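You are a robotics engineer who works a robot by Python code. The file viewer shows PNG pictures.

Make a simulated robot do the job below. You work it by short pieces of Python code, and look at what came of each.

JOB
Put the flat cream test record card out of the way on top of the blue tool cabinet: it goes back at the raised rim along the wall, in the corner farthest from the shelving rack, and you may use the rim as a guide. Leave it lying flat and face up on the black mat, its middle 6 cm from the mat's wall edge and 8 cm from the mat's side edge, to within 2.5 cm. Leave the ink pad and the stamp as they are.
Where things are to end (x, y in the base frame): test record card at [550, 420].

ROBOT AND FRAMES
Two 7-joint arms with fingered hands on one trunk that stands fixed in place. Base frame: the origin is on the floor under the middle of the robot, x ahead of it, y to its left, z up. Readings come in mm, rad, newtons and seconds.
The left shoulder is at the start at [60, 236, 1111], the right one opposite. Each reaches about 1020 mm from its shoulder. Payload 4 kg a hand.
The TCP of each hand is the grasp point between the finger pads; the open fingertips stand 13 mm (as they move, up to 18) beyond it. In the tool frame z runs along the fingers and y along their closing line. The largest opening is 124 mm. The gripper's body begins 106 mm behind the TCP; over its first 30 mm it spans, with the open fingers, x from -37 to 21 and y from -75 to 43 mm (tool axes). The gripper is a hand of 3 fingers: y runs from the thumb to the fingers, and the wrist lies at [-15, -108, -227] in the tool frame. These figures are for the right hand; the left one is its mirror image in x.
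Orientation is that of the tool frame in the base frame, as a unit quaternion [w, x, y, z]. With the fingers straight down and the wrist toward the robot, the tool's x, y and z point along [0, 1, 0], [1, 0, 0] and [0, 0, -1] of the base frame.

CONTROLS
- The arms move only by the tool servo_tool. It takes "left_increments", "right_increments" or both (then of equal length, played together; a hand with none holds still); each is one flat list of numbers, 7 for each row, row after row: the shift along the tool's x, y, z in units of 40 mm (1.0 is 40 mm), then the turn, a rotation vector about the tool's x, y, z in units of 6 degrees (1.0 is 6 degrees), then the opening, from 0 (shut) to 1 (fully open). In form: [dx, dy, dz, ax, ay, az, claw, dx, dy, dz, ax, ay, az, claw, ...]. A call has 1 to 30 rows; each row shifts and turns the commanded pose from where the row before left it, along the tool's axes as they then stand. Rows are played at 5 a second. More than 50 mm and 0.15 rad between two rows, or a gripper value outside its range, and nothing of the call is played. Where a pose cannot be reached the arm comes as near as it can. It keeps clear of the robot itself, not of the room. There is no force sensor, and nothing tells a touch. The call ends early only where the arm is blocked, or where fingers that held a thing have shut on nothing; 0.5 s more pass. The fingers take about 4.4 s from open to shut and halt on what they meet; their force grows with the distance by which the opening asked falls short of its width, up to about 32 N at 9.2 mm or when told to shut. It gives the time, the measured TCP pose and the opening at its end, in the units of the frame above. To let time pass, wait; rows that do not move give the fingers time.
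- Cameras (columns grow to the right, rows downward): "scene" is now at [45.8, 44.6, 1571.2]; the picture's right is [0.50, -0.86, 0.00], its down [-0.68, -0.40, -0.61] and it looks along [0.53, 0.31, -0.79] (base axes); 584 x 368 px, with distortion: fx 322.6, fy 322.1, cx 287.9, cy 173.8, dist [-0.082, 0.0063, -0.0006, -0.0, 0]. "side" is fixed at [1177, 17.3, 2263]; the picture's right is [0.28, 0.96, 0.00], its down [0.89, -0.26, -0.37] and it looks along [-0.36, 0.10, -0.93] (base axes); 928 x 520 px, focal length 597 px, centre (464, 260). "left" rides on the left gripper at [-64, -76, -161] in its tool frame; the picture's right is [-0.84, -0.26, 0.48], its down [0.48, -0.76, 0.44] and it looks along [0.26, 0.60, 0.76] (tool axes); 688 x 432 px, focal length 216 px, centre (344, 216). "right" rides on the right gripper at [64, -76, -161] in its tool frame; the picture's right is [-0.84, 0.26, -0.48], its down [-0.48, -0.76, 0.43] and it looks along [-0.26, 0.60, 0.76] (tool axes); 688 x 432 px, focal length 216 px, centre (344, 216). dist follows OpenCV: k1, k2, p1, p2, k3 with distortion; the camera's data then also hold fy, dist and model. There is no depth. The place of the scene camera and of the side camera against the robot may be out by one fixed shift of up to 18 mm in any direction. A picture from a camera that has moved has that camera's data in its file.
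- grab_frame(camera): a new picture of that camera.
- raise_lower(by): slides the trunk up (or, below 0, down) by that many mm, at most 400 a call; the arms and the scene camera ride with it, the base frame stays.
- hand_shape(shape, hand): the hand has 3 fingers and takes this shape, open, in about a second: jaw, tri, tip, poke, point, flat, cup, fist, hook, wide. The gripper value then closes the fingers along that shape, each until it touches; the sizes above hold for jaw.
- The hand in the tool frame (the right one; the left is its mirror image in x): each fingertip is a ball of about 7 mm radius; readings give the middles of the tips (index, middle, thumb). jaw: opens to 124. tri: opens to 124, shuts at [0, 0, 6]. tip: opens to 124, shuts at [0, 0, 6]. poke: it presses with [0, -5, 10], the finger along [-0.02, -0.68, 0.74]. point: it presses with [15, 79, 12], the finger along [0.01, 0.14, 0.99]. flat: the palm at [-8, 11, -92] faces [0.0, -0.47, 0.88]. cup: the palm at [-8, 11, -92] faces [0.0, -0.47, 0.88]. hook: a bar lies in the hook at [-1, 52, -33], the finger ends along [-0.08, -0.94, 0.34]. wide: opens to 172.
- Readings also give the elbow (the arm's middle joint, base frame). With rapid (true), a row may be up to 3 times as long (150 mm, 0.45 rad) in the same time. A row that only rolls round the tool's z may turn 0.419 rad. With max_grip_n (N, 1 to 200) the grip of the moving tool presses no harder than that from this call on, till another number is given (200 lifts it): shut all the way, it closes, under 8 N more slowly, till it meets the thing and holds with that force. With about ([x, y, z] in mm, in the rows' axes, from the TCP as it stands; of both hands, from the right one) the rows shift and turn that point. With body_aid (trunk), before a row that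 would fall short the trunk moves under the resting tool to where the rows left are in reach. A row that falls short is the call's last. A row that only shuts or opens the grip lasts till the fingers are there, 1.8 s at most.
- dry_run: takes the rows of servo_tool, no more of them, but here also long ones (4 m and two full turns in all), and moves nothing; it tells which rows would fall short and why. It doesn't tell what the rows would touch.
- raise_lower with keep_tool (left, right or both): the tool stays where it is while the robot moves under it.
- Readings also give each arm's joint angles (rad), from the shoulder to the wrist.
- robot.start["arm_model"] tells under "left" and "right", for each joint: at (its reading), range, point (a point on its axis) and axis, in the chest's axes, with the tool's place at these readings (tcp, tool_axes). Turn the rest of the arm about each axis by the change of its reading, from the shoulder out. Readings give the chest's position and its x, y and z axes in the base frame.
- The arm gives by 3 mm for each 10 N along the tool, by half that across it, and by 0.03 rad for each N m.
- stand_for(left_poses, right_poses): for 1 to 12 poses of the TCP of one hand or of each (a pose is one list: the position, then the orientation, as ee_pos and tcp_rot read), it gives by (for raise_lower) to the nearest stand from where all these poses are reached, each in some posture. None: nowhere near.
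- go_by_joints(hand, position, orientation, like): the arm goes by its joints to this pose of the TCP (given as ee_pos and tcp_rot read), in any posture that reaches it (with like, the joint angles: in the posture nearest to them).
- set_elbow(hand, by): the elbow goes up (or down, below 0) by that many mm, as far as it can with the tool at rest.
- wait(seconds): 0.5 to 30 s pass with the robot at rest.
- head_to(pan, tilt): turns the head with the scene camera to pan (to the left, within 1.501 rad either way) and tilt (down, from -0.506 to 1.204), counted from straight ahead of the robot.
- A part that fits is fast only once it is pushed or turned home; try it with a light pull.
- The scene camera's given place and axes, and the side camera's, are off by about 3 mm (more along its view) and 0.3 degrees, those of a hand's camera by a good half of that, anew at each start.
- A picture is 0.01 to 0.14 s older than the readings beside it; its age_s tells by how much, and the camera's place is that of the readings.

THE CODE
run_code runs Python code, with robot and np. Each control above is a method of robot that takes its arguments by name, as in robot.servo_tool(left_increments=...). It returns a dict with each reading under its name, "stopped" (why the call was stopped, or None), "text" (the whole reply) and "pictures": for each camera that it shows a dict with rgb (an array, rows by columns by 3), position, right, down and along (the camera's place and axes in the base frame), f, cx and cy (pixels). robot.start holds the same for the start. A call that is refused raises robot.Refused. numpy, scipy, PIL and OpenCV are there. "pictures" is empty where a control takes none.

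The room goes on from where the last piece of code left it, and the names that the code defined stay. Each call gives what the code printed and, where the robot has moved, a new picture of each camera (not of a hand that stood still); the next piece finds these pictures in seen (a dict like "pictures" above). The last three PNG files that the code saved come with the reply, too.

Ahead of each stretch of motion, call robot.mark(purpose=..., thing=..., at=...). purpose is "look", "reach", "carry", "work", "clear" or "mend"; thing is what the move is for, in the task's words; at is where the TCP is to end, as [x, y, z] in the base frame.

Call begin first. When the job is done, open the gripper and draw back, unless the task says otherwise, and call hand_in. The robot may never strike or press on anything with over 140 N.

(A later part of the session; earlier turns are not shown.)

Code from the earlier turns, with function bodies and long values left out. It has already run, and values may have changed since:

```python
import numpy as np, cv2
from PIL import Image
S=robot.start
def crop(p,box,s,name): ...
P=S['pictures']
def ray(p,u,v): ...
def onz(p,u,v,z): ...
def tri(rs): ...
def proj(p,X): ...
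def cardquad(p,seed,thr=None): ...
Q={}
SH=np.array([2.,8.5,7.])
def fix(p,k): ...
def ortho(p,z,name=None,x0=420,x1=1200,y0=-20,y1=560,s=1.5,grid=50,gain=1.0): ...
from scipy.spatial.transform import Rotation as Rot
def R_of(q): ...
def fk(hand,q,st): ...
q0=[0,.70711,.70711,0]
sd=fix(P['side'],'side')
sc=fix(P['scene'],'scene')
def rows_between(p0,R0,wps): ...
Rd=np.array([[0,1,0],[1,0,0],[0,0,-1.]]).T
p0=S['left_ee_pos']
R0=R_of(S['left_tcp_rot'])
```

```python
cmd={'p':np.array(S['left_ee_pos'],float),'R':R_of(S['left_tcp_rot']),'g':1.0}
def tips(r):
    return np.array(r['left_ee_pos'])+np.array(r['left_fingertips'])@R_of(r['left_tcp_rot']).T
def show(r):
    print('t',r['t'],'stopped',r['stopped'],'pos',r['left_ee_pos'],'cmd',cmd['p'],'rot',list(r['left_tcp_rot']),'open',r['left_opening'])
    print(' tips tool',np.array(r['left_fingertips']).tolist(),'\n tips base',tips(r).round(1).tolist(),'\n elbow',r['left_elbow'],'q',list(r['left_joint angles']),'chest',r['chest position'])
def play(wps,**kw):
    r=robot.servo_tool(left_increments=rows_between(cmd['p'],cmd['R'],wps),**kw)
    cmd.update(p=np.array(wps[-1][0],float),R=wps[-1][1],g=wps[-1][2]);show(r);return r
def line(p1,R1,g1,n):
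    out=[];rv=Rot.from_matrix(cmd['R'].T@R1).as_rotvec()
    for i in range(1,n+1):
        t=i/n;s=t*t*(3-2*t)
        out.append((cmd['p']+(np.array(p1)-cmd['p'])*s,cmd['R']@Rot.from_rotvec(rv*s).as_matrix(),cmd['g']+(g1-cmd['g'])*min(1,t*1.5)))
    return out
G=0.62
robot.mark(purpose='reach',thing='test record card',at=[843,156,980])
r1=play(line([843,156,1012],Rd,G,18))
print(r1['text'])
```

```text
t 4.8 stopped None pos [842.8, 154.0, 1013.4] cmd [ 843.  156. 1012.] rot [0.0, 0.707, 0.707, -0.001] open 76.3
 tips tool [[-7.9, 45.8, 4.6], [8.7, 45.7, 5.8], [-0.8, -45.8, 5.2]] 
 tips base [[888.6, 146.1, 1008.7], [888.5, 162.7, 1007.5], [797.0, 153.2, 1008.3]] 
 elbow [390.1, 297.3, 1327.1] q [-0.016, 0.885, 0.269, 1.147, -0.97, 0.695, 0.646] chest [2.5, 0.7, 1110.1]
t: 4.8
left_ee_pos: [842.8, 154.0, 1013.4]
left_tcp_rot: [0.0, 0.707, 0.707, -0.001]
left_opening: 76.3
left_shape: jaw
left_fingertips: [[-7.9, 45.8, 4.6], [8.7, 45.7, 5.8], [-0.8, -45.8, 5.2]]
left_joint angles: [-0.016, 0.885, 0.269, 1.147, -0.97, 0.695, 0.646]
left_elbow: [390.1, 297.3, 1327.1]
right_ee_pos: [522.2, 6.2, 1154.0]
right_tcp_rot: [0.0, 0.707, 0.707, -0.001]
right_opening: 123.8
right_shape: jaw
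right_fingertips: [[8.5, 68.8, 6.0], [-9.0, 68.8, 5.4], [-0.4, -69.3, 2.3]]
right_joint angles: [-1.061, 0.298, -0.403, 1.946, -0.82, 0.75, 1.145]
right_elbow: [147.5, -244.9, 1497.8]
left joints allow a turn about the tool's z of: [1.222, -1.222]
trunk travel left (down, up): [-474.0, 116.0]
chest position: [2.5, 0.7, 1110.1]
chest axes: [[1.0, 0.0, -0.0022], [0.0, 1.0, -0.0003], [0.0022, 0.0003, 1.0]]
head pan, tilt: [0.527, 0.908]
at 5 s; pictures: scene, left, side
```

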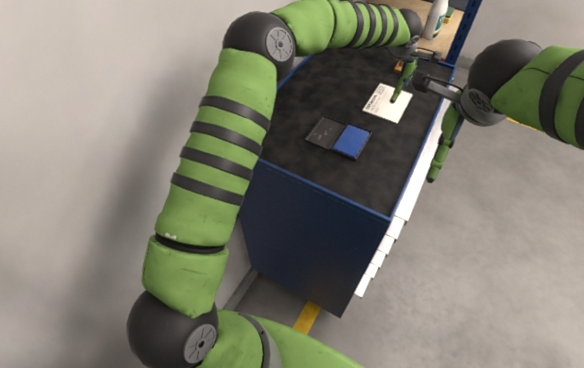

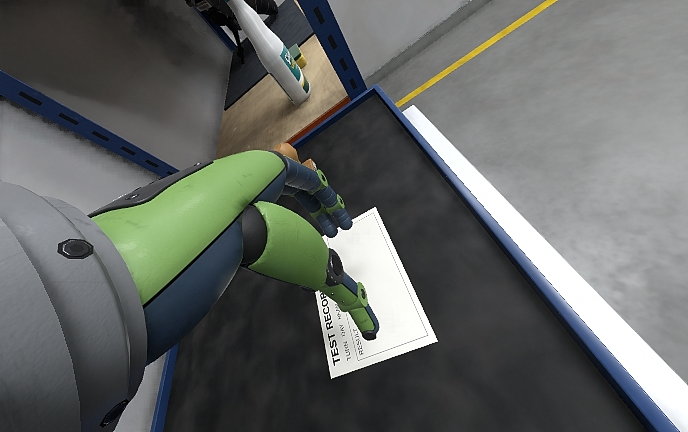

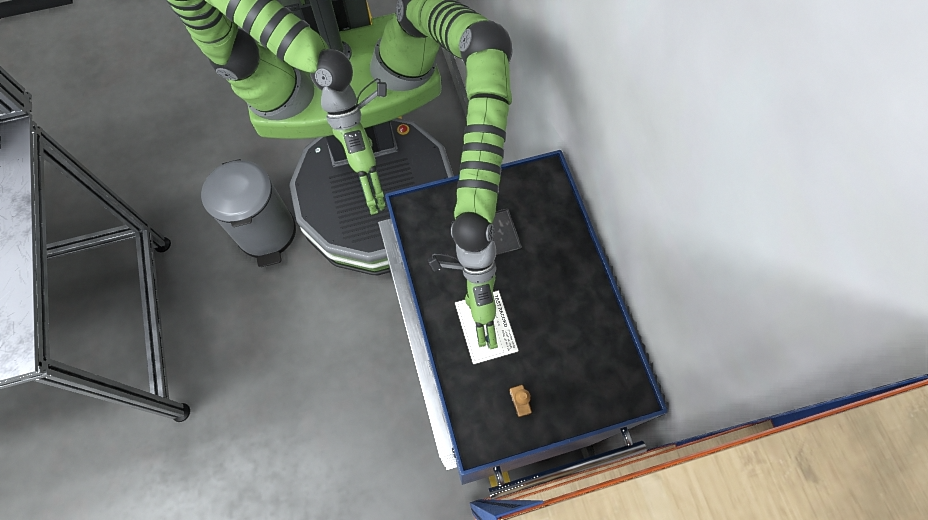

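```python
L1=seen['left']
def edge(p,A,B,w=4):
    g=cv2.cvtColor(p['rgb'],cv2.COLOR_RGB2GRAY).astype(np.float32)
    from scipy.ndimage import map_coordinates as mc
    A=np.array(A,float);B=np.array(B,float);t=(B-A)/np.linalg.norm(B-A);n=np.array([-t[1],t[0]])
    pts=[];ss=np.arange(-w,w+.01,.1)
    for f in np.linspace(.08,.92,40):
        c=A+(B-A)*f;xy=c+ss[:,None]*n;v=mc(g,[xy[:,1],xy[:,0]],order=1)
        if v[:8].mean()>v[-8:].mean(): v=v[::-1];xy=xy[::-1]
        lo=v[:8].mean();hi=np.percentile(v,85)
        if hi-lo<60:continue
        pts.append(xy[np.argmax(v>(lo+hi)/2)])
    vx,vy,x0,y0=cv2.fitLine(np.array(pts,np.float32),cv2.DIST_HUBER,0,.01,.01).ravel()
    return np.array([x0,y0])+.5,np.array([vx,vy])
def isect(a,b):
    t=np.linalg.solve(np.c_[a[1],-b[1]],b[0]-a[0]);return a[0]+a[1]*t[0]
e0=edge(L1,(437,341),(375,207));e1=edge(L1,(375,207),(354,218));e3=edge(L1,(331,378),(437,341));e2=edge(L1,(331,378),(316,295),3)
C={0:isect(e0,e3),1:isect(e0,e1),3:isect(e3,e2)};print(C)
for off in(0,.5):
  for i,c in C.items():
    print(i,tri([ray(L1,*(c-off)),ray(P['left'],*(Q['left'][i]-off))]),tri([ray(L1,*(c-off)),ray(P['right'],*(Q['right'][i]-off))]))
for z in(960,962,964,966,968):
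    w={i:onz(L1,*c,z) for i,c in C.items()}
    print(z,w,np.linalg.norm(w[1]-w[0]).round(1),np.linalg.norm(w[3]-w[0]).round(1))
crop(L1,(280,170,470,400),5,'a.png')
```

```text
{0: array([438. , 341.2], dtype=float32), 1: array([375.5, 206.7], dtype=float32), 3: array([331.1, 378.9], dtype=float32)}
0 (array([774.2, 119.3, 960.3]), [0.0, 0.0]) (array([774.3, 120.2, 959.9]), [0.8, 0.8])
1 (array([922.7, 118.9, 961. ]), [0.1, 0.1]) (array([921.9, 119.8, 962.3]), [1.0, 1.0])
3 (array([774.2, 225.1, 960.6]), [0.1, 0.1]) (array([774.5, 227.3, 959. ]), [1.0, 1.0])
0 (array([774.8, 119.6, 961.5]), [0.3, 0.3]) (array([774.7, 121. , 959.8]), [1.4, 1.4])
1 (array([923.2, 119.3, 962.2]), [0.3, 0.3]) (array([923.8, 120.9, 961.3]), [1.6, 1.6])
3 (array([774.9, 225.2, 961.6]), [0.3, 0.3]) (array([775.1, 228.4, 958.6]), [1.3, 1.3])
960 {0: array([774.3, 119.4, 960. ]), 1: array([923.5, 119.1, 960. ]), 3: array([774.3, 225.6, 960. ])} 149.3 106.2
962 {0: array([774.2, 119.1, 962. ]), 1: array([922.1, 118.9, 962. ]), 3: array([774.2, 224.3, 962. ])} 147.9 105.2
964 {0: array([774.1, 118.8, 964. ]), 1: array([920.6, 118.6, 964. ]), 3: array([774.1, 223. , 964. ])} 146.5 104.2
966 {0: array([774. , 118.6, 966. ]), 1: array([919.1, 118.3, 966. ]), 3: array([774.1, 221.8, 966. ])} 145.1 103.2
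968 {0: array([774. , 118.3, 968. ]), 1: array([917.7, 118. , 968. ]), 3: array([774. , 220.5, 968. ])} 143.7 102.2
at 5 s; pictures: a.png
```

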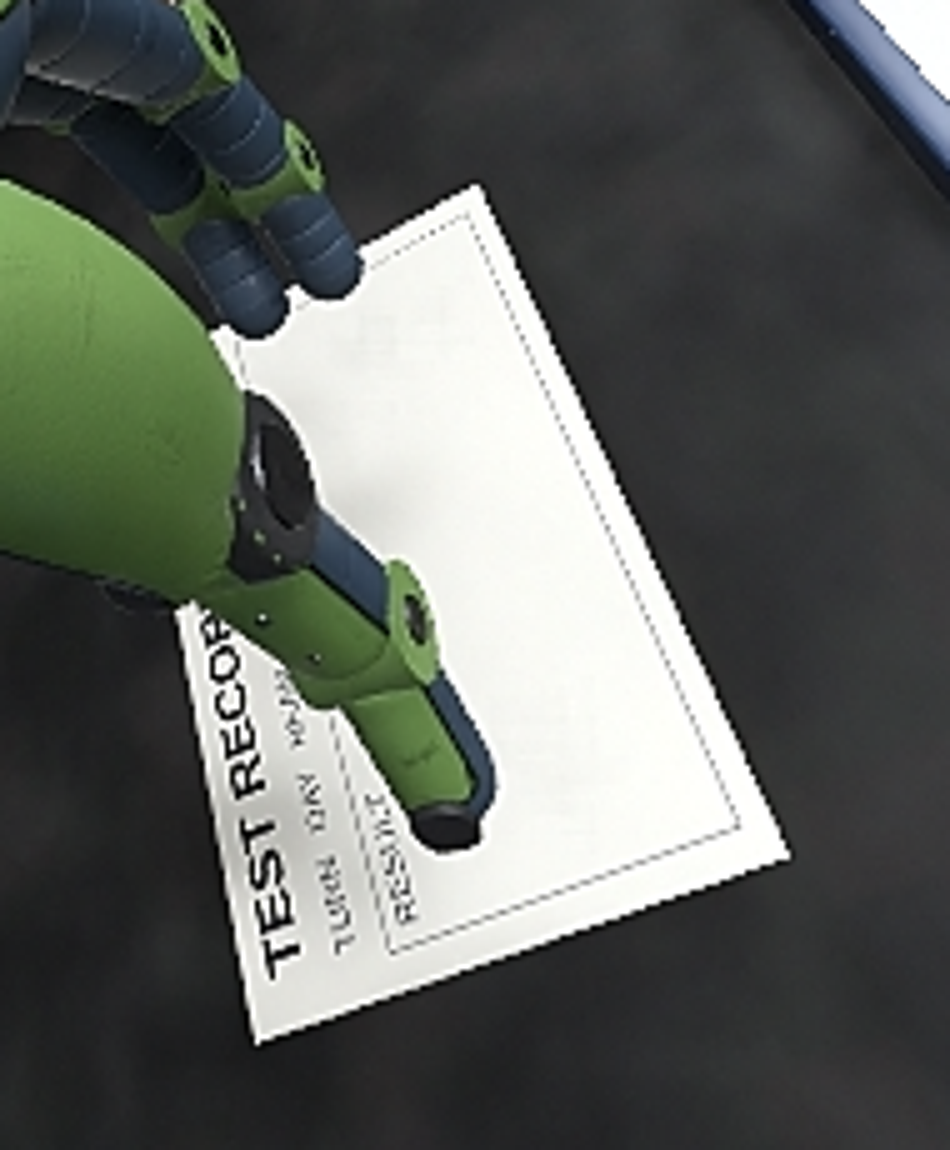

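```python
robot.mark(purpose='reach',thing='test record card',at=[846,155,972])
r2=play(line([846,156,970.5],Rd,G,7))
```

```text
t 6.6 stopped None pos [846.2, 153.9, 973.7] cmd [846.  156.  970.5] rot [0.0, 0.707, 0.707, -0.001] open 76.3
 tips tool [[-7.9, 45.8, 4.6], [8.7, 45.7, 5.8], [-0.8, -45.8, 5.2]] 
 tips base [[892.0, 146.0, 969.0], [891.9, 162.6, 967.8], [800.4, 153.1, 968.6]] 
 elbow [403.4, 293.5, 1311.9] q [-0.017, 0.927, 0.227, 1.166, -0.998, 0.625, 0.689] chest [2.5, 0.7, 1110.1]
at 7 s; pictures: scene, left, side
```

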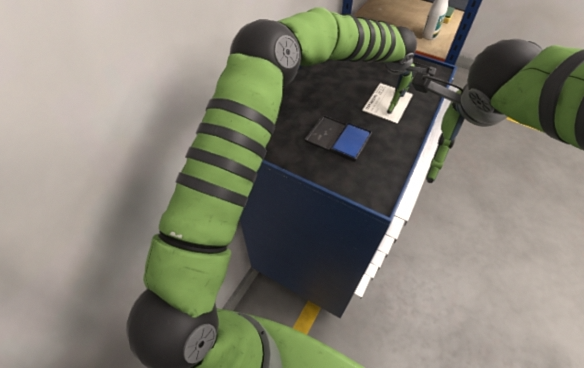

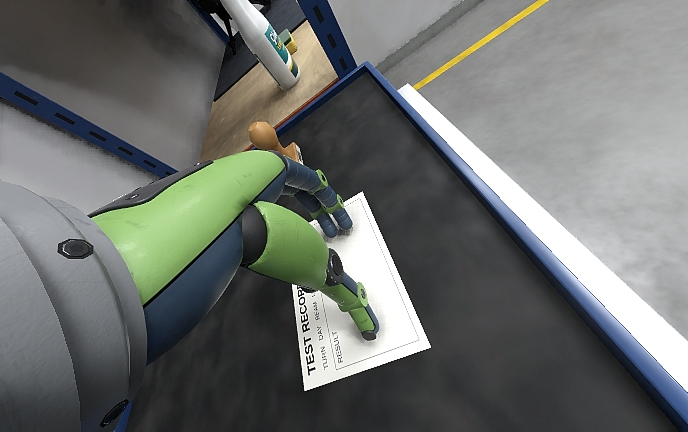

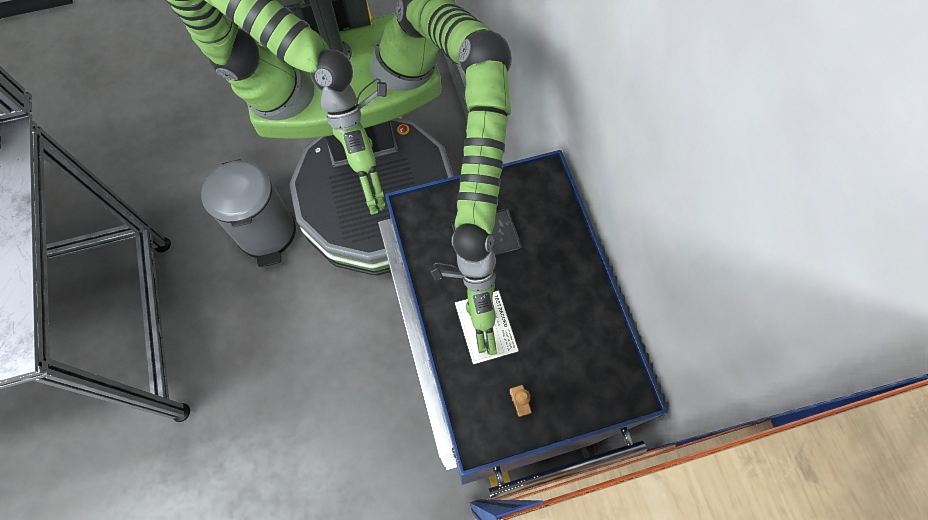

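```python
L2=seen['left']
robot.mark(purpose='carry',thing='test record card',at=[550,402,973])
r3=play(line([828,290,969.5],Rd,G,11))
L3=seen['left']
Image.fromarray(np.hstack([L2['rgb'][170:410,270:470],L3['rgb'][170:410,270:470]])).resize((1200,720),Image.BICUBIC).save('a.png')
```

```text
t 9.3 stopped None pos [828.9, 289.5, 973.3] cmd [828.  290.  969.5] rot [0.003, 0.708, 0.706, -0.001] open 78.1
 tips tool [[-7.3, 46.8, 5.3], [8.7, 45.7, 5.8], [0.6, -47.3, 5.1]] 
 tips base [[875.7, 282.0, 968.2], [874.6, 298.0, 967.6], [781.6, 290.2, 968.1]] 
 elbow [374.4, 377.0, 1320.2] q [0.229, 0.822, 0.309, 1.26, -0.941, 0.548, 0.48] chest [3.0, 0.3, 1110.8]
at 9 s; pictures: scene, left, side, a.png
```

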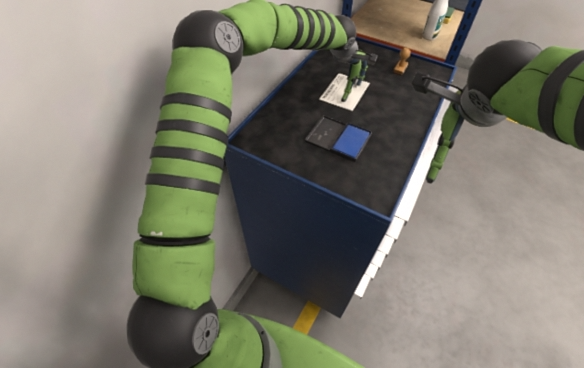

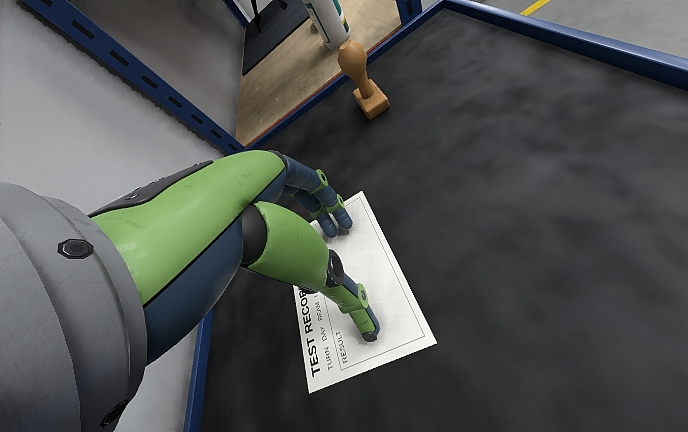

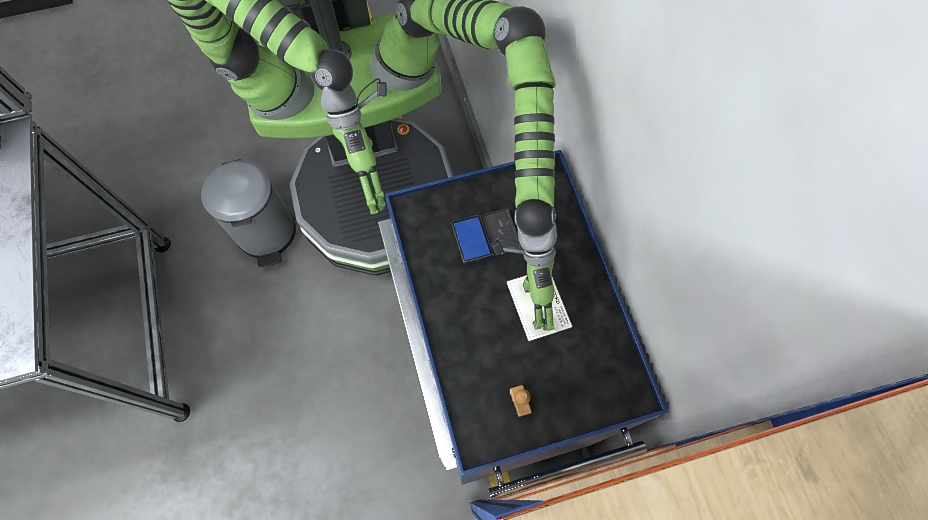

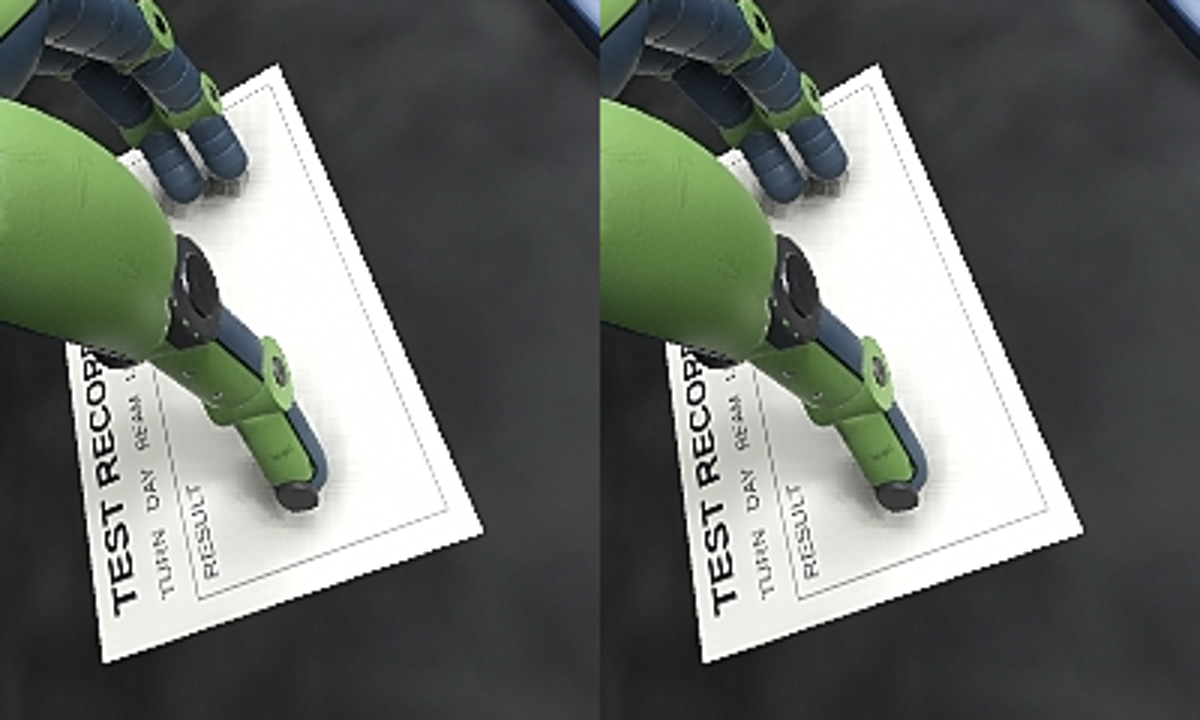

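```python
L3=seen['left'];sd=fix(seen['side'],'side')
def cardL(p,c0,c1,c3,z=961.5):
    c0,c1,c3=map(np.array,(c0,c1,c3))
    w0,w1,w3=[onz(p,*c,z) for c in(c0,c1,c3)];w2=w1+w3-w0
    e0=edge(p,c0,c1);e3=edge(p,c3,c0)
    e1=edge(p,c1,proj(p,w1+(w2-w1)*.22)[0]);e2=edge(p,c3,proj(p,w3+(w2-w3)*.5)[0],3)
    W=[onz(p,*isect(a,b),z) for a,b in((e0,e3),(e0,e1),(e3,e2))]
    c=(W[1]+W[2])/2;d=W[1]-W[0];e=W[2]-W[0]
    print('corners',W,'centre',c,'size',np.linalg.norm(d).round(1),np.linalg.norm(e).round(1),'yaw',np.degrees(np.arctan2(d[1],d[0])).round(1),np.degrees(np.arctan2(-e[0],e[1])).round(1))
    return c
cardL(L3,(437,343),(362,191),(309,393))
def swivel(r):
    pts,_=fk('left',r['left_joint angles'],r)
    s,e,w=pts[1],pts[3],pts[5];u=(w-s)/np.linalg.norm(w-s)
    v=(e-s)-u*((e-s)@u);up=np.array([0,0,1.])-u*u[2];up/=np.linalg.norm(up);lf=np.cross(up,u)
    return np.degrees(np.arctan2(v@lf,v@up)).round(1),np.linalg.norm(v).round(0),e,w
for r in(S,r1,r2,r3):print(swivel(r))
pts,_=fk('left',r3['left_joint angles'],r3)
im=cv2.resize(sd['rgb'][0:360,400:640],None,fx=3,fy=3,interpolation=cv2.INTER_CUBIC)
for p in pts[2:7]:
    u=proj(sd,p)[0];dist=(p-sd['position'])@sd['along']
    cv2.circle(im,(int((u[0]-400)*3),int(u[1]*3)),int(50*sd['f']/dist*3),(255,0,0),1)
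Image.fromarray(im).save('a.png')
# least-norm IK prediction
def ikstep(q,p,Rt,st):
    q=np.array(q,float)
    for it in range(6):
        pts,T=fk('left',q,st);err=np.r_[(p-pts[7])/1000,Rot.from_matrix(Rt@T.T).as_rotvec()]
        J=np.zeros((6,7))
        for i in range(7):
            q2=q.copy();q2[i]+=1e-4;p2,T2=fk('left',q2,st)
            J[:,i]=np.r_[(p2[7]-pts[7])/1000,Rot.from_matrix(T2@T.T).as_rotvec()]/1e-4
        q+=np.linalg.pinv(J)@err
    return q
def sim(r,path,q=None):
    q=np.array(r['left_joint angles'] if q is None else q);p=np.array(r['left_ee_pos'],float)
    for t,Rt in path:
        t=np.array(t,float)
        for s in np.linspace(0,1,6)[1:]:q=ikstep(q,p+(t-p)*s,Rt,r)
        p=t;pp=fk('left',q,r)[0];print(t,'elbow',pp[3],'wrist',pp[5],q.round(2).tolist())
sim(r2,[([828.9,289.5,973.3],Rd)])
sim(r3,[(p,Rd) for p in([800,370,973],[720,400,973],[640,402,973],[550,402,973],[550,380,1100])])
```

```text
corners [array([757.1, 249.9, 961.5]), array([904.8, 254.3, 961.5]), array([754. , 355.1, 961.5])] centre [829.4 304.7 961.5] size 147.8 105.2 yaw 1.7 1.7
(np.float64(25.5), np.float64(323.0), array([ -26.5,  346.1, 1486.4]), array([ 318.5,  438.9, 1377.4]))
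(np.float64(32.2), np.float64(175.0), array([ 393.3,  296.8, 1324.4]), array([ 734.6,  169.7, 1241.3]))
(np.float64(30.4), np.float64(179.0), array([ 402.6,  292.9, 1310.4]), array([ 737.7,  169.1, 1201.2]))
(np.float64(33.2), np.float64(195.0), array([ 373.4,  375. , 1318.6]), array([ 720.4,  304.3, 1199.7]))
[828.9 289.5 973.3] elbow [ 373.6  374.2 1317.6] wrist [ 721.3  304.6 1200.1] [0.22, 0.82, 0.3, 1.25, -0.93, 0.56, 0.47]
[800. 370. 973.] elbow [ 342.5  422.5 1325.1] wrist [ 692.4  385.1 1199.8] [0.4, 0.75, 0.38, 1.33, -0.88, 0.52, 0.33]
[720. 400. 973.] elbow [ 282.1  442.5 1372.1] wrist [ 612.4  415.1 1199.8] [0.5, 0.56, 0.36, 1.63, -0.89, 0.38, 0.36]
[640. 402. 973.] elbow [ 227.4  435.1 1414.7] wrist [ 532.4  417.1 1199.8] [0.53, 0.39, 0.3, 1.9, -0.94, 0.24, 0.43]
[550. 402. 973.] elbow [ 166.3  416.5 1451.4] wrist [ 442.4  417.1 1199.8] [0.55, 0.2, 0.21, 2.16, -1.0, 0.11, 0.49]
[ 550.  380. 1100.] elbow [ 102.6  380.1 1481.1] wrist [ 442.4  395.1 1326.8] [0.83, 0.01, 0.64, 2.05, -0.4, 0.4, 0.0]
at 9 s; pictures: a.png
```

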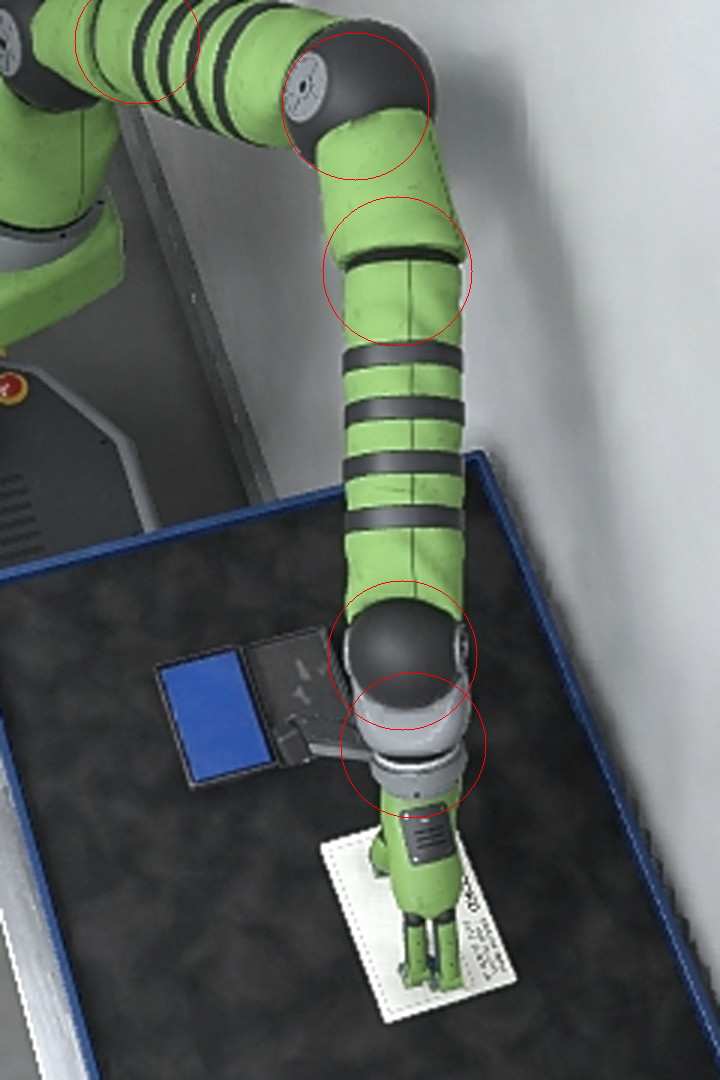

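```python
def jac(q,st):
    pts,T=fk('left',q,st);J=np.zeros((6,7));Je=np.zeros((3,7))
    for i in range(7):
        q2=q.copy();q2[i]+=1e-4;p2,T2=fk('left',q2,st)
        J[:,i]=np.r_[(p2[7]-pts[7])/1000,Rot.from_matrix(T2@T.T).as_rotvec()]/1e-4;Je[:,i]=(p2[3]-pts[3])/1e-4
    return J,Je
for by in(15,22):
    q=np.array(r3['left_joint angles'],float);pp,T=fk('left',q,r3);z0=pp[3][2]
    for k in range(400):
        J,Je=jac(q,r3);n=np.linalg.svd(J)[2][-1];n*=np.sign(Je[2]@n);q=q+n*.005
        if fk('left',q,r3)[0][3][2]>z0+by:break
    print(by,fk('left',q,r3)[0][3],q.round(2).tolist())
    sim(r3,[(p,Rd) for p in([800,370,973],[720,403,973],[640,404,973],[595,404,973],[550,404,973],[550,404,1010],[530,380,1120])],q)
```

```text
15 [ 374.3  347.1 1333.7] [0.1, 0.8, 0.09, 1.26, -0.69, 0.48, 0.34]
[800. 370. 973.] elbow [ 346.4  397.2 1340.1] wrist [ 692.4  385.1 1199.8] [0.28, 0.73, 0.17, 1.33, -0.65, 0.45, 0.19]
[720. 403. 973.] elbow [ 287.5  420.1 1384.1] wrist [ 612.4  418.1 1199.8] [0.37, 0.54, 0.16, 1.62, -0.65, 0.32, 0.17]
[640. 404. 973.] elbow [ 233.1  416.5 1423.2] wrist [ 532.4  419.1 1199.8] [0.38, 0.38, 0.1, 1.9, -0.68, 0.19, 0.21]
[595. 404. 973.] elbow [ 202.1  412.  1440.8] wrist [ 487.4  419.1 1199.8] [0.38, 0.29, 0.07, 2.03, -0.7, 0.13, 0.23]
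[550. 404. 973.] elbow [ 170.1  406.9 1455.2] wrist [ 442.4  419.1 1199.8] [0.4, 0.2, 0.05, 2.16, -0.72, 0.08, 0.22]
[ 550.  404. 1010.] elbow [ 145.1  405.9 1462.6] wrist [ 442.4  419.1 1236.8] [0.55, 0.14, 0.24, 2.13, -0.57, 0.18, 0.08]
[ 530.  380. 1120.] elbow [  78.   365.5 1488.4] wrist [ 422.4  395.1 1346.8] [0.57, -0.07, 0.37, 2.07, -0.3, 0.44, -0.09]
22 [ 375.2  328.9 1340.7] [0.02, 0.8, -0.05, 1.26, -0.51, 0.44, 0.23]
[800. 370. 973.] elbow [ 349.3  380.7 1347.5] wrist [ 692.4  385.1 1199.8] [0.2, 0.72, 0.04, 1.33, -0.48, 0.42, 0.07]
[720. 403. 973.] elbow [ 291.3  405.6 1390.3] wrist [ 612.4  418.1 1199.8] [0.28, 0.54, 0.04, 1.62, -0.48, 0.29, 0.04]
[640. 404. 973.] elbow [ 236.5  405.7 1427.4] wrist [ 532.4  419.1 1199.8] [0.29, 0.37, -0.01, 1.9, -0.51, 0.17, 0.06]
[595. 404. 973.] elbow [ 204.9  403.9 1443.8] wrist [ 487.4  419.1 1199.8] [0.29, 0.28, -0.03, 2.03, -0.52, 0.12, 0.06]
[550. 404. 973.] elbow [ 172.2  401.7 1457.1] wrist [ 442.4  419.1 1199.8] [0.32, 0.2, -0.04, 2.16, -0.53, 0.07, 0.04]
[ 550.  404. 1010.] elbow [ 147.5  399.2 1465.2] wrist [ 442.4  419.1 1236.8] [0.4, 0.13, 0.08, 2.13, -0.45, 0.17, -0.03]
[ 530.  380. 1120.] elbow [  76.9  370.5 1486.7] wrist [ 422.4  395.1 1346.8] [0.37, -0.06, 0.17, 2.07, -0.33, 0.44, -0.06]
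at 9 s; pictures: none, as the robot has not moved
```

```python
robot.mark(purpose='carry',thing='test record card',at=[549,404,973])
r4=robot.set_elbow(hand='left',by=22);show(r4);print(r4['text'][:300])
L4=robot.grab_frame(camera='left')['pictures']['left']
c4=cardL(L4,(437,343),(362,191),(309,393))
ortho(L4,961,'a.png',x0=600,x1=1000,y0=200,y1=520,s=3,grid=20,gain=.7);
```

```text
t 10.3 stopped None pos [829.0, 289.8, 973.5] cmd [828.  290.  969.5] rot [0.003, 0.708, 0.706, 0.0] open 76.4
 tips tool [[-7.6, 44.7, 4.5], [8.2, 44.7, 4.6], [0.5, -45.4, 4.8]] 
 tips base [[873.7, 282.1, 969.2], [873.7, 297.9, 969.1], [783.6, 290.4, 968.5]] 
 elbow [372.2, 349.4, 1334.3] q [0.103, 0.803, 0.089, 1.258, -0.691, 0.476, 0.34] chest [2.9, 0.4, 1111.1]
t: 10.3
left_ee_pos: [829.0, 289.8, 973.5]
left_tcp_rot: [0.003, 0.708, 0.706, 0.0]
left_opening: 76.4
left_shape: jaw
left_fingertips: [[-7.6, 44.7, 4.5], [8.2, 44.7, 4.6], [0.5, -45.4, 4.8]]
left_joint angles: [0.103, 0.803, 0.089, 1.258, -0.691, 0.476, 0.34]
left_elbow: [372.2, 349.4, 1334.3]
rig
corners [array([757. , 250.1, 961.5]), array([904.8, 254.4, 961.5]), array([754. , 355.2, 961.5])] centre [829.4 304.8 961.5] size 147.8 105.1 yaw 1.7 1.7
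at 10 s; pictures: scene, side, a.png
```

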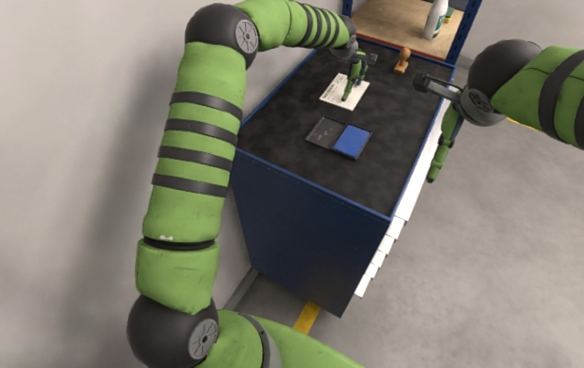

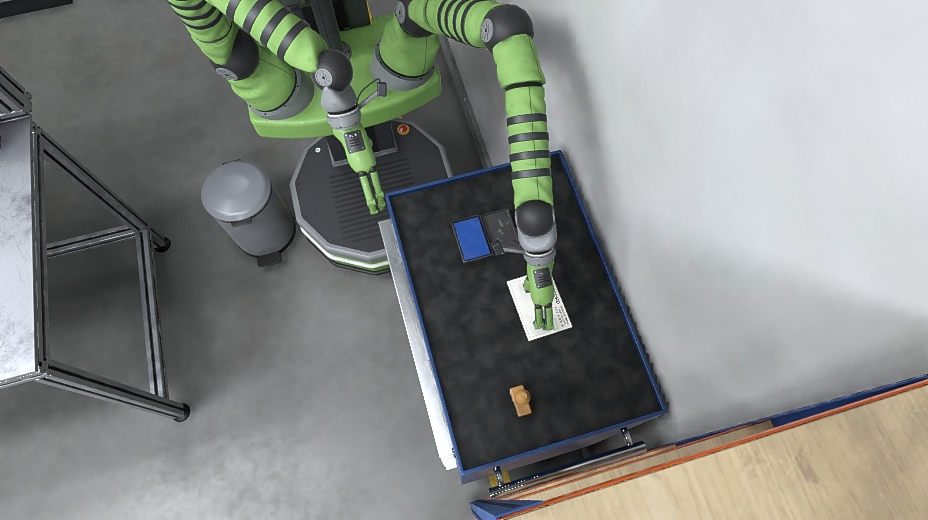

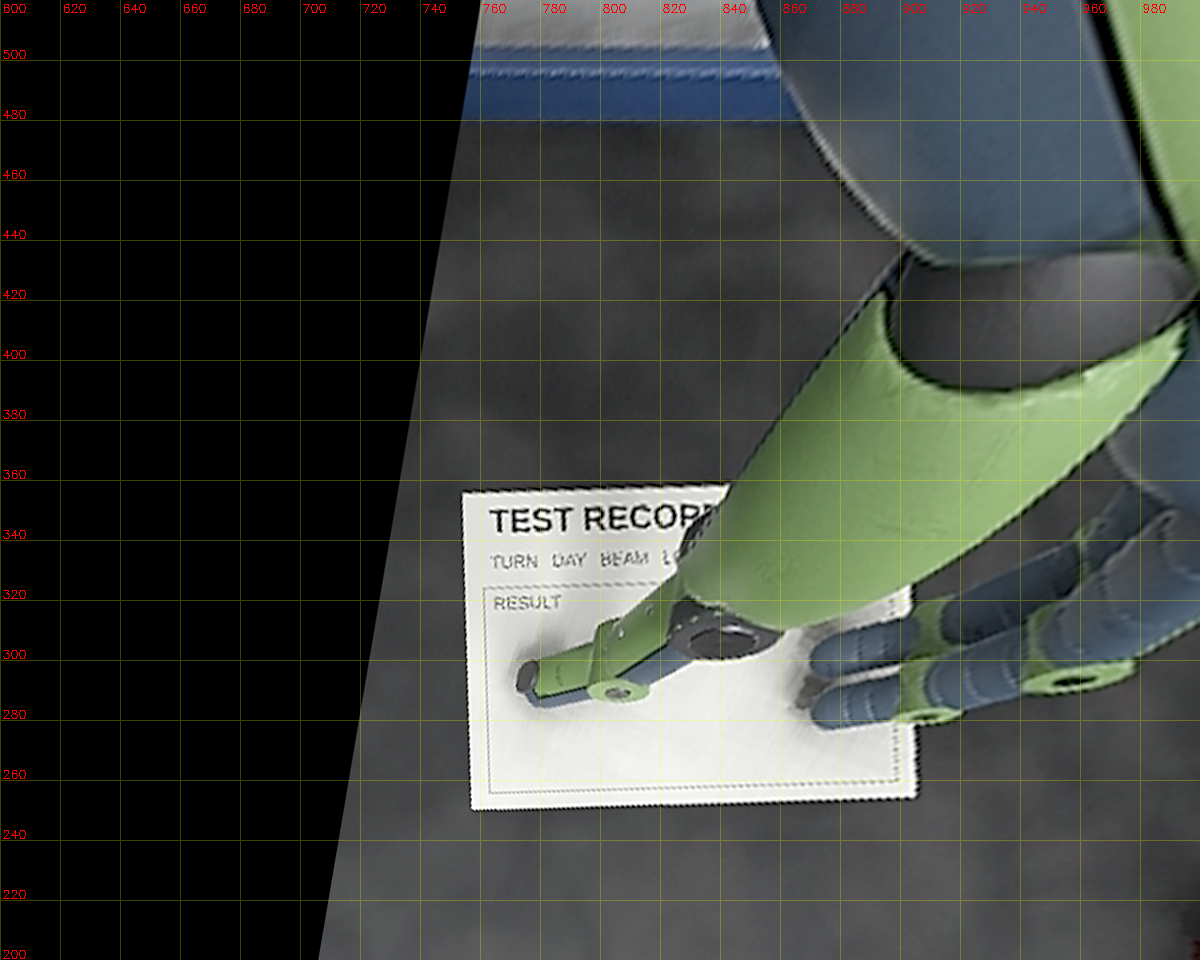

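```python
print(robot.dry_run(left_increments=[0,0,0,0,0,0,G])['text'])
from scipy.interpolate import CubicSpline
def curve(pts,R1,n,z):
    pts=np.array([cmd['p'][:2]]+pts,float);d=np.r_[0,np.cumsum(np.linalg.norm(np.diff(pts,axis=0),axis=1))]
    cs=CubicSpline(d,pts,bc_type='natural')
    v=np.minimum(1,np.minimum(np.arange(1,n+1)/3.5,np.arange(n,0,-1)/4.5));s=np.cumsum(v)/v.sum()
    rv=Rot.from_matrix(cmd['R'].T@R1).as_rotvec()
    return [(np.r_[cs(x*d[-1]),z],cmd['R']@Rot.from_rotvec(rv*x).as_matrix(),G) for x in s]
R5=Rot.from_euler('z',-1.2,degrees=True).as_matrix()@Rd
W=curve([[812,345],[770,380],[700,390],[610,397]],R5,19,969.5)
for w in W:
    c=w[0][:2]+[1.4,14.8];gap=np.hypot(max(0,c[0]-74-690),max(0,c[1]-52.5-312));print(w[0],'gap to pad',gap.round())
sim(r4,[(w[0]+[0,0,3.5],w[1]) for w in W[3::3]])
print(robot.dry_run(left_increments=rows_between(cmd['p'],cmd['R'],W))['text'])
```

```text
every row is in reach
left fingertips at the last pose, as now bent (base frame): [[873.0, 282.0, 967.0], [873.0, 299.0, 967.0], [782.0, 290.0, 967.0]]
[827.2 295.  969.5] gap to pad 65.0
[825.5 304.9 969.5] gap to pad 63.0
[822.4 319.4 969.5] gap to pad 60.0
[816.9 335.5 969.5] gap to pad 54.0
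[808.5 350.2 969.5] gap to pad 46.0
[796.8 363.1 969.5] gap to pad 37.0
[782.8 373.5 969.5] gap to pad 31.0
[767.2 381.1 969.5] gap to pad 32.0
[750.7 385.8 969.5] gap to pad 36.0
[733.8 388.2 969.5] gap to pad 39.0
[716.5 389.4 969.5] gap to pad 40.0
[699.2 390.  969.5] gap to pad 40.0
[681.9 390.9 969.5] gap to pad 41.0
[664.8 392.1 969.5] gap to pad 42.0
[647.7 393.5 969.5] gap to pad 44.0
[632.6 394.8 969.5] gap to pad 45.0
[621.3 395.9 969.5] gap to pad 46.0
[613.8 396.6 969.5] gap to pad 47.0
[610.  397.  969.5] gap to pad 47.0
[816.9 335.5 973. ] elbow [ 361.8  376.2 1334.5] wrist [ 709.3  351.  1199.8] [0.2, 0.77, 0.14, 1.28, -0.66, 0.47, 0.24]
[782.8 373.5 973. ] elbow [ 334.1  402.2 1351.4] wrist [ 675.3  389.4 1199.8] [0.29, 0.69, 0.17, 1.4, -0.65, 0.42, 0.19]
[733.8 388.2 973. ] elbow [ 298.8  413.4 1379.2] wrist [ 626.3  404.6 1199.8] [0.33, 0.57, 0.15, 1.59, -0.66, 0.34, 0.19]
[681.9 390.9 973. ] elbow [ 263.3  414.3 1406.3] wrist [ 574.5  407.7 1199.8] [0.35, 0.46, 0.12, 1.77, -0.68, 0.25, 0.21]
[632.6 394.8 973. ] elbow [ 229.   414.  1427.2] wrist [ 525.3  412.  1199.8] [0.37, 0.36, 0.1, 1.93, -0.69, 0.18, 0.22]
[610. 397. 973.] elbow [ 212.8  413.8 1435.3] wrist [ 502.7  414.4 1199.8] [0.38, 0.32, 0.09, 1.99, -0.7, 0.15, 0.21]
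every row is in reach
left fingertips at the last pose, as now bent (base frame): [[655.0, 388.0, 967.0], [655.0, 405.0, 967.0], [564.0, 398.0, 967.0]]
at 10 s; pictures: scene, side
```

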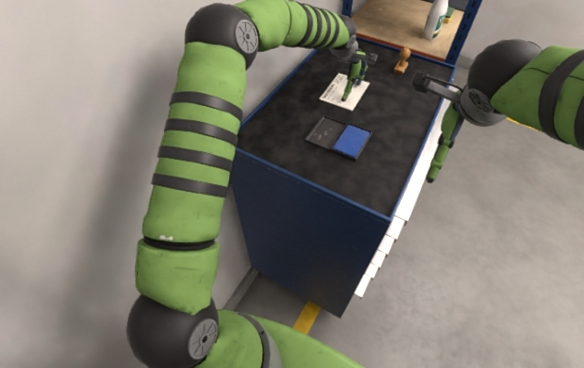

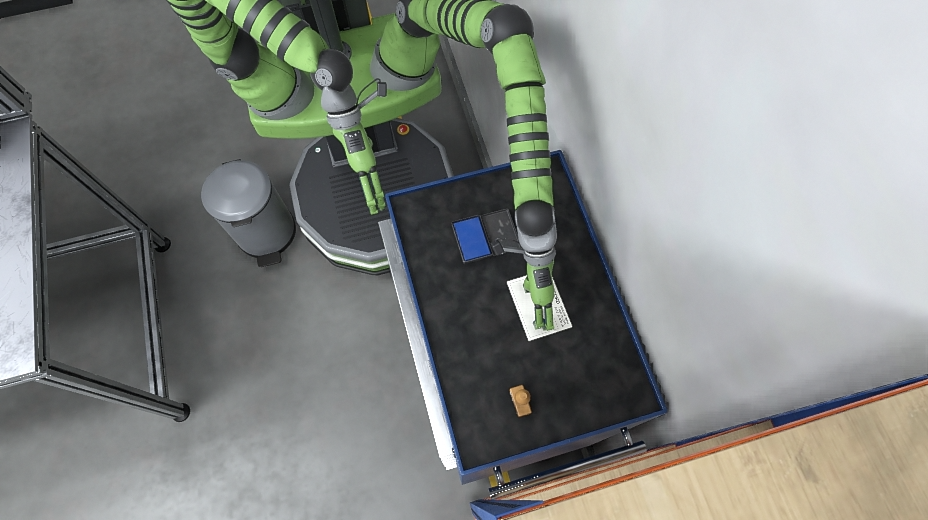

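```python
robot.mark(purpose='carry',thing='test record card',at=[549,404,973])
r5=play(W)
L5=robot.grab_frame(camera='left')['pictures']['left']
ortho(L5,961,'a.png',x0=440,x1=840,y0=200,y1=520,s=3,grid=20,gain=.7)
try: c5=cardL(L5,(437,343),(362,191),(309,393))
except Exception as e: print(e)
```

```text
t 14.8 stopped None pos [611.0, 397.4, 973.0] cmd [610.  397.  969.5] rot [0.005, 0.713, 0.701, -0.001] open 77.5
 tips tool [[-6.8, 45.0, 5.3], [8.9, 45.0, 5.3], [-0.1, -48.9, 4.5]] 
 tips base [[655.9, 389.8, 968.0], [656.2, 405.5, 967.9], [562.1, 398.1, 968.2]] 
 elbow [213.0, 415.1, 1438.3] q [0.367, 0.316, 0.073, 1.995, -0.66, 0.141, 0.183] chest [1.8, 1.2, 1110.6]
OpenCV(4.12.0) /io/opencv/modules/imgproc/src/linefit.cpp:618: error: (-215:Assertion failed) npoints2 >= 0 || npoints3 >= 0 in function 'fitLine'
at 15 s; pictures: scene, left, side, a.png
```

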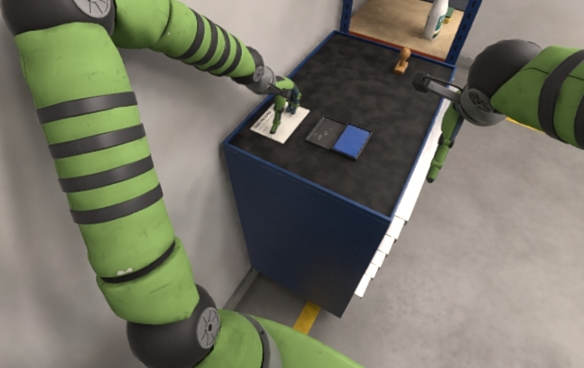

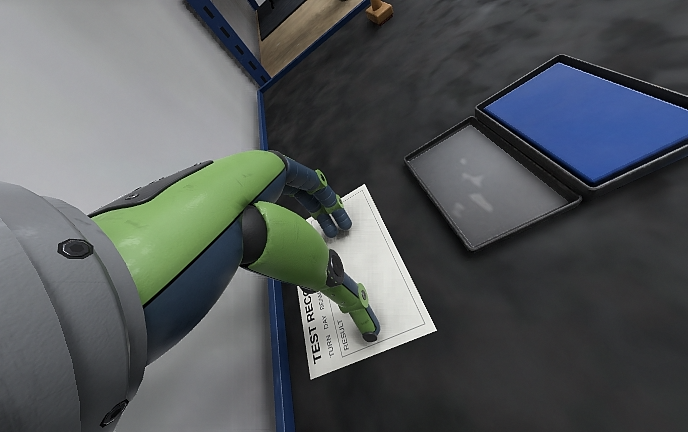

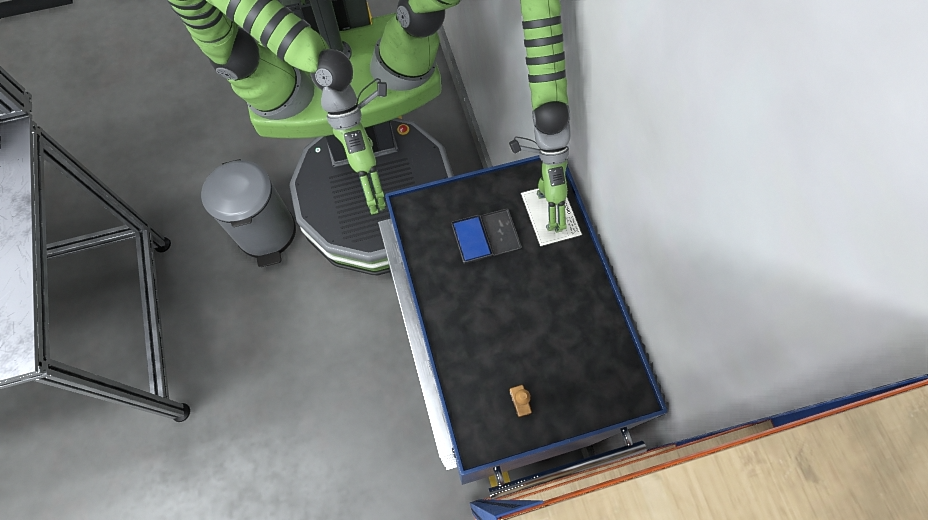

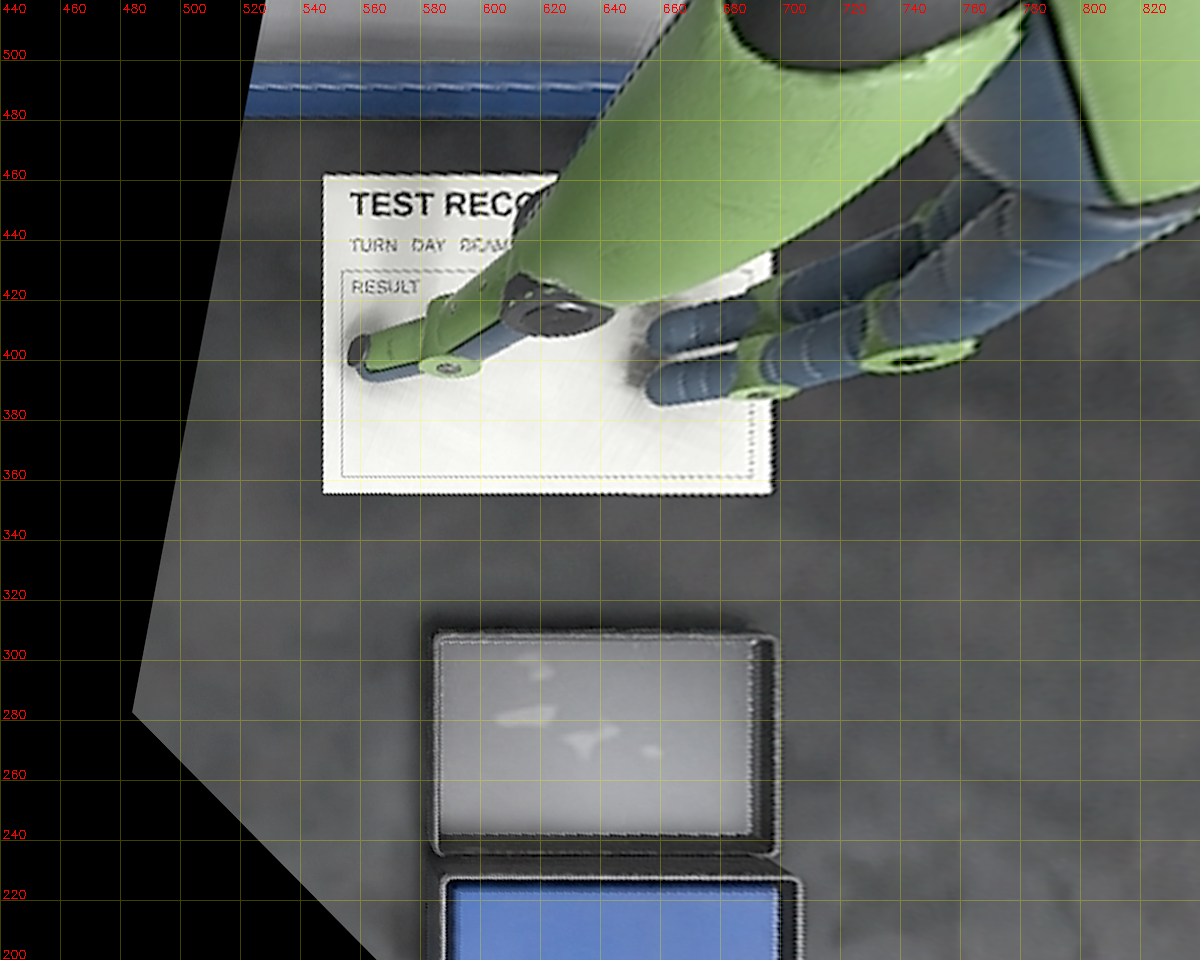

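```python
c5=cardL(L5,(437,331),(365,184),(310,380))
ortho(fix(seen['side'],'side'),964,'a.png',x0=440,x1=740,y0=280,y1=520,s=4,grid=20,gain=.7)
W=line([536,408.5,969.5],R5,G,8)
sim(r5,[(w[0]+[0,0,3.5],w[1]) for w in W[1::2]])
print(robot.dry_run(left_increments=rows_between(cmd['p'],cmd['R'],W))['text'])
```

```text
corners [array([547.6, 355.7, 961.5]), array([696.1, 355.7, 961.5]), array([547.7, 461.2, 961.5])] centre [621.9 408.5 961.5] size 148.5 105.5 yaw 0.0 -0.0
[598.4 398.8 973. ] elbow [ 204.4  412.6 1439.2] wrist [ 491.2  416.2 1199.8] [0.38, 0.29, 0.07, 2.02, -0.66, 0.14, 0.17]
[573.  402.8 973. ] elbow [ 185.4  413.2 1446.6] wrist [ 465.7  420.1 1199.8] [0.42, 0.25, 0.09, 2.09, -0.66, 0.11, 0.15]
[547.6 406.7 973. ] elbow [ 165.8  413.7 1452.9] wrist [ 440.3  424.1 1199.8] [0.49, 0.2, 0.13, 2.16, -0.64, 0.09, 0.11]
[536.  408.5 973. ] elbow [ 156.7  413.9 1455.5] wrist [ 428.7  425.9 1199.8] [0.53, 0.17, 0.16, 2.19, -0.62, 0.08, 0.08]
every row is in reach
left fingertips at the last pose, as now bent (base frame): [[581.0, 400.0, 967.0], [581.0, 416.0, 967.0], [488.0, 409.0, 966.0]]
at 15 s; pictures: scene, side, a.png
```

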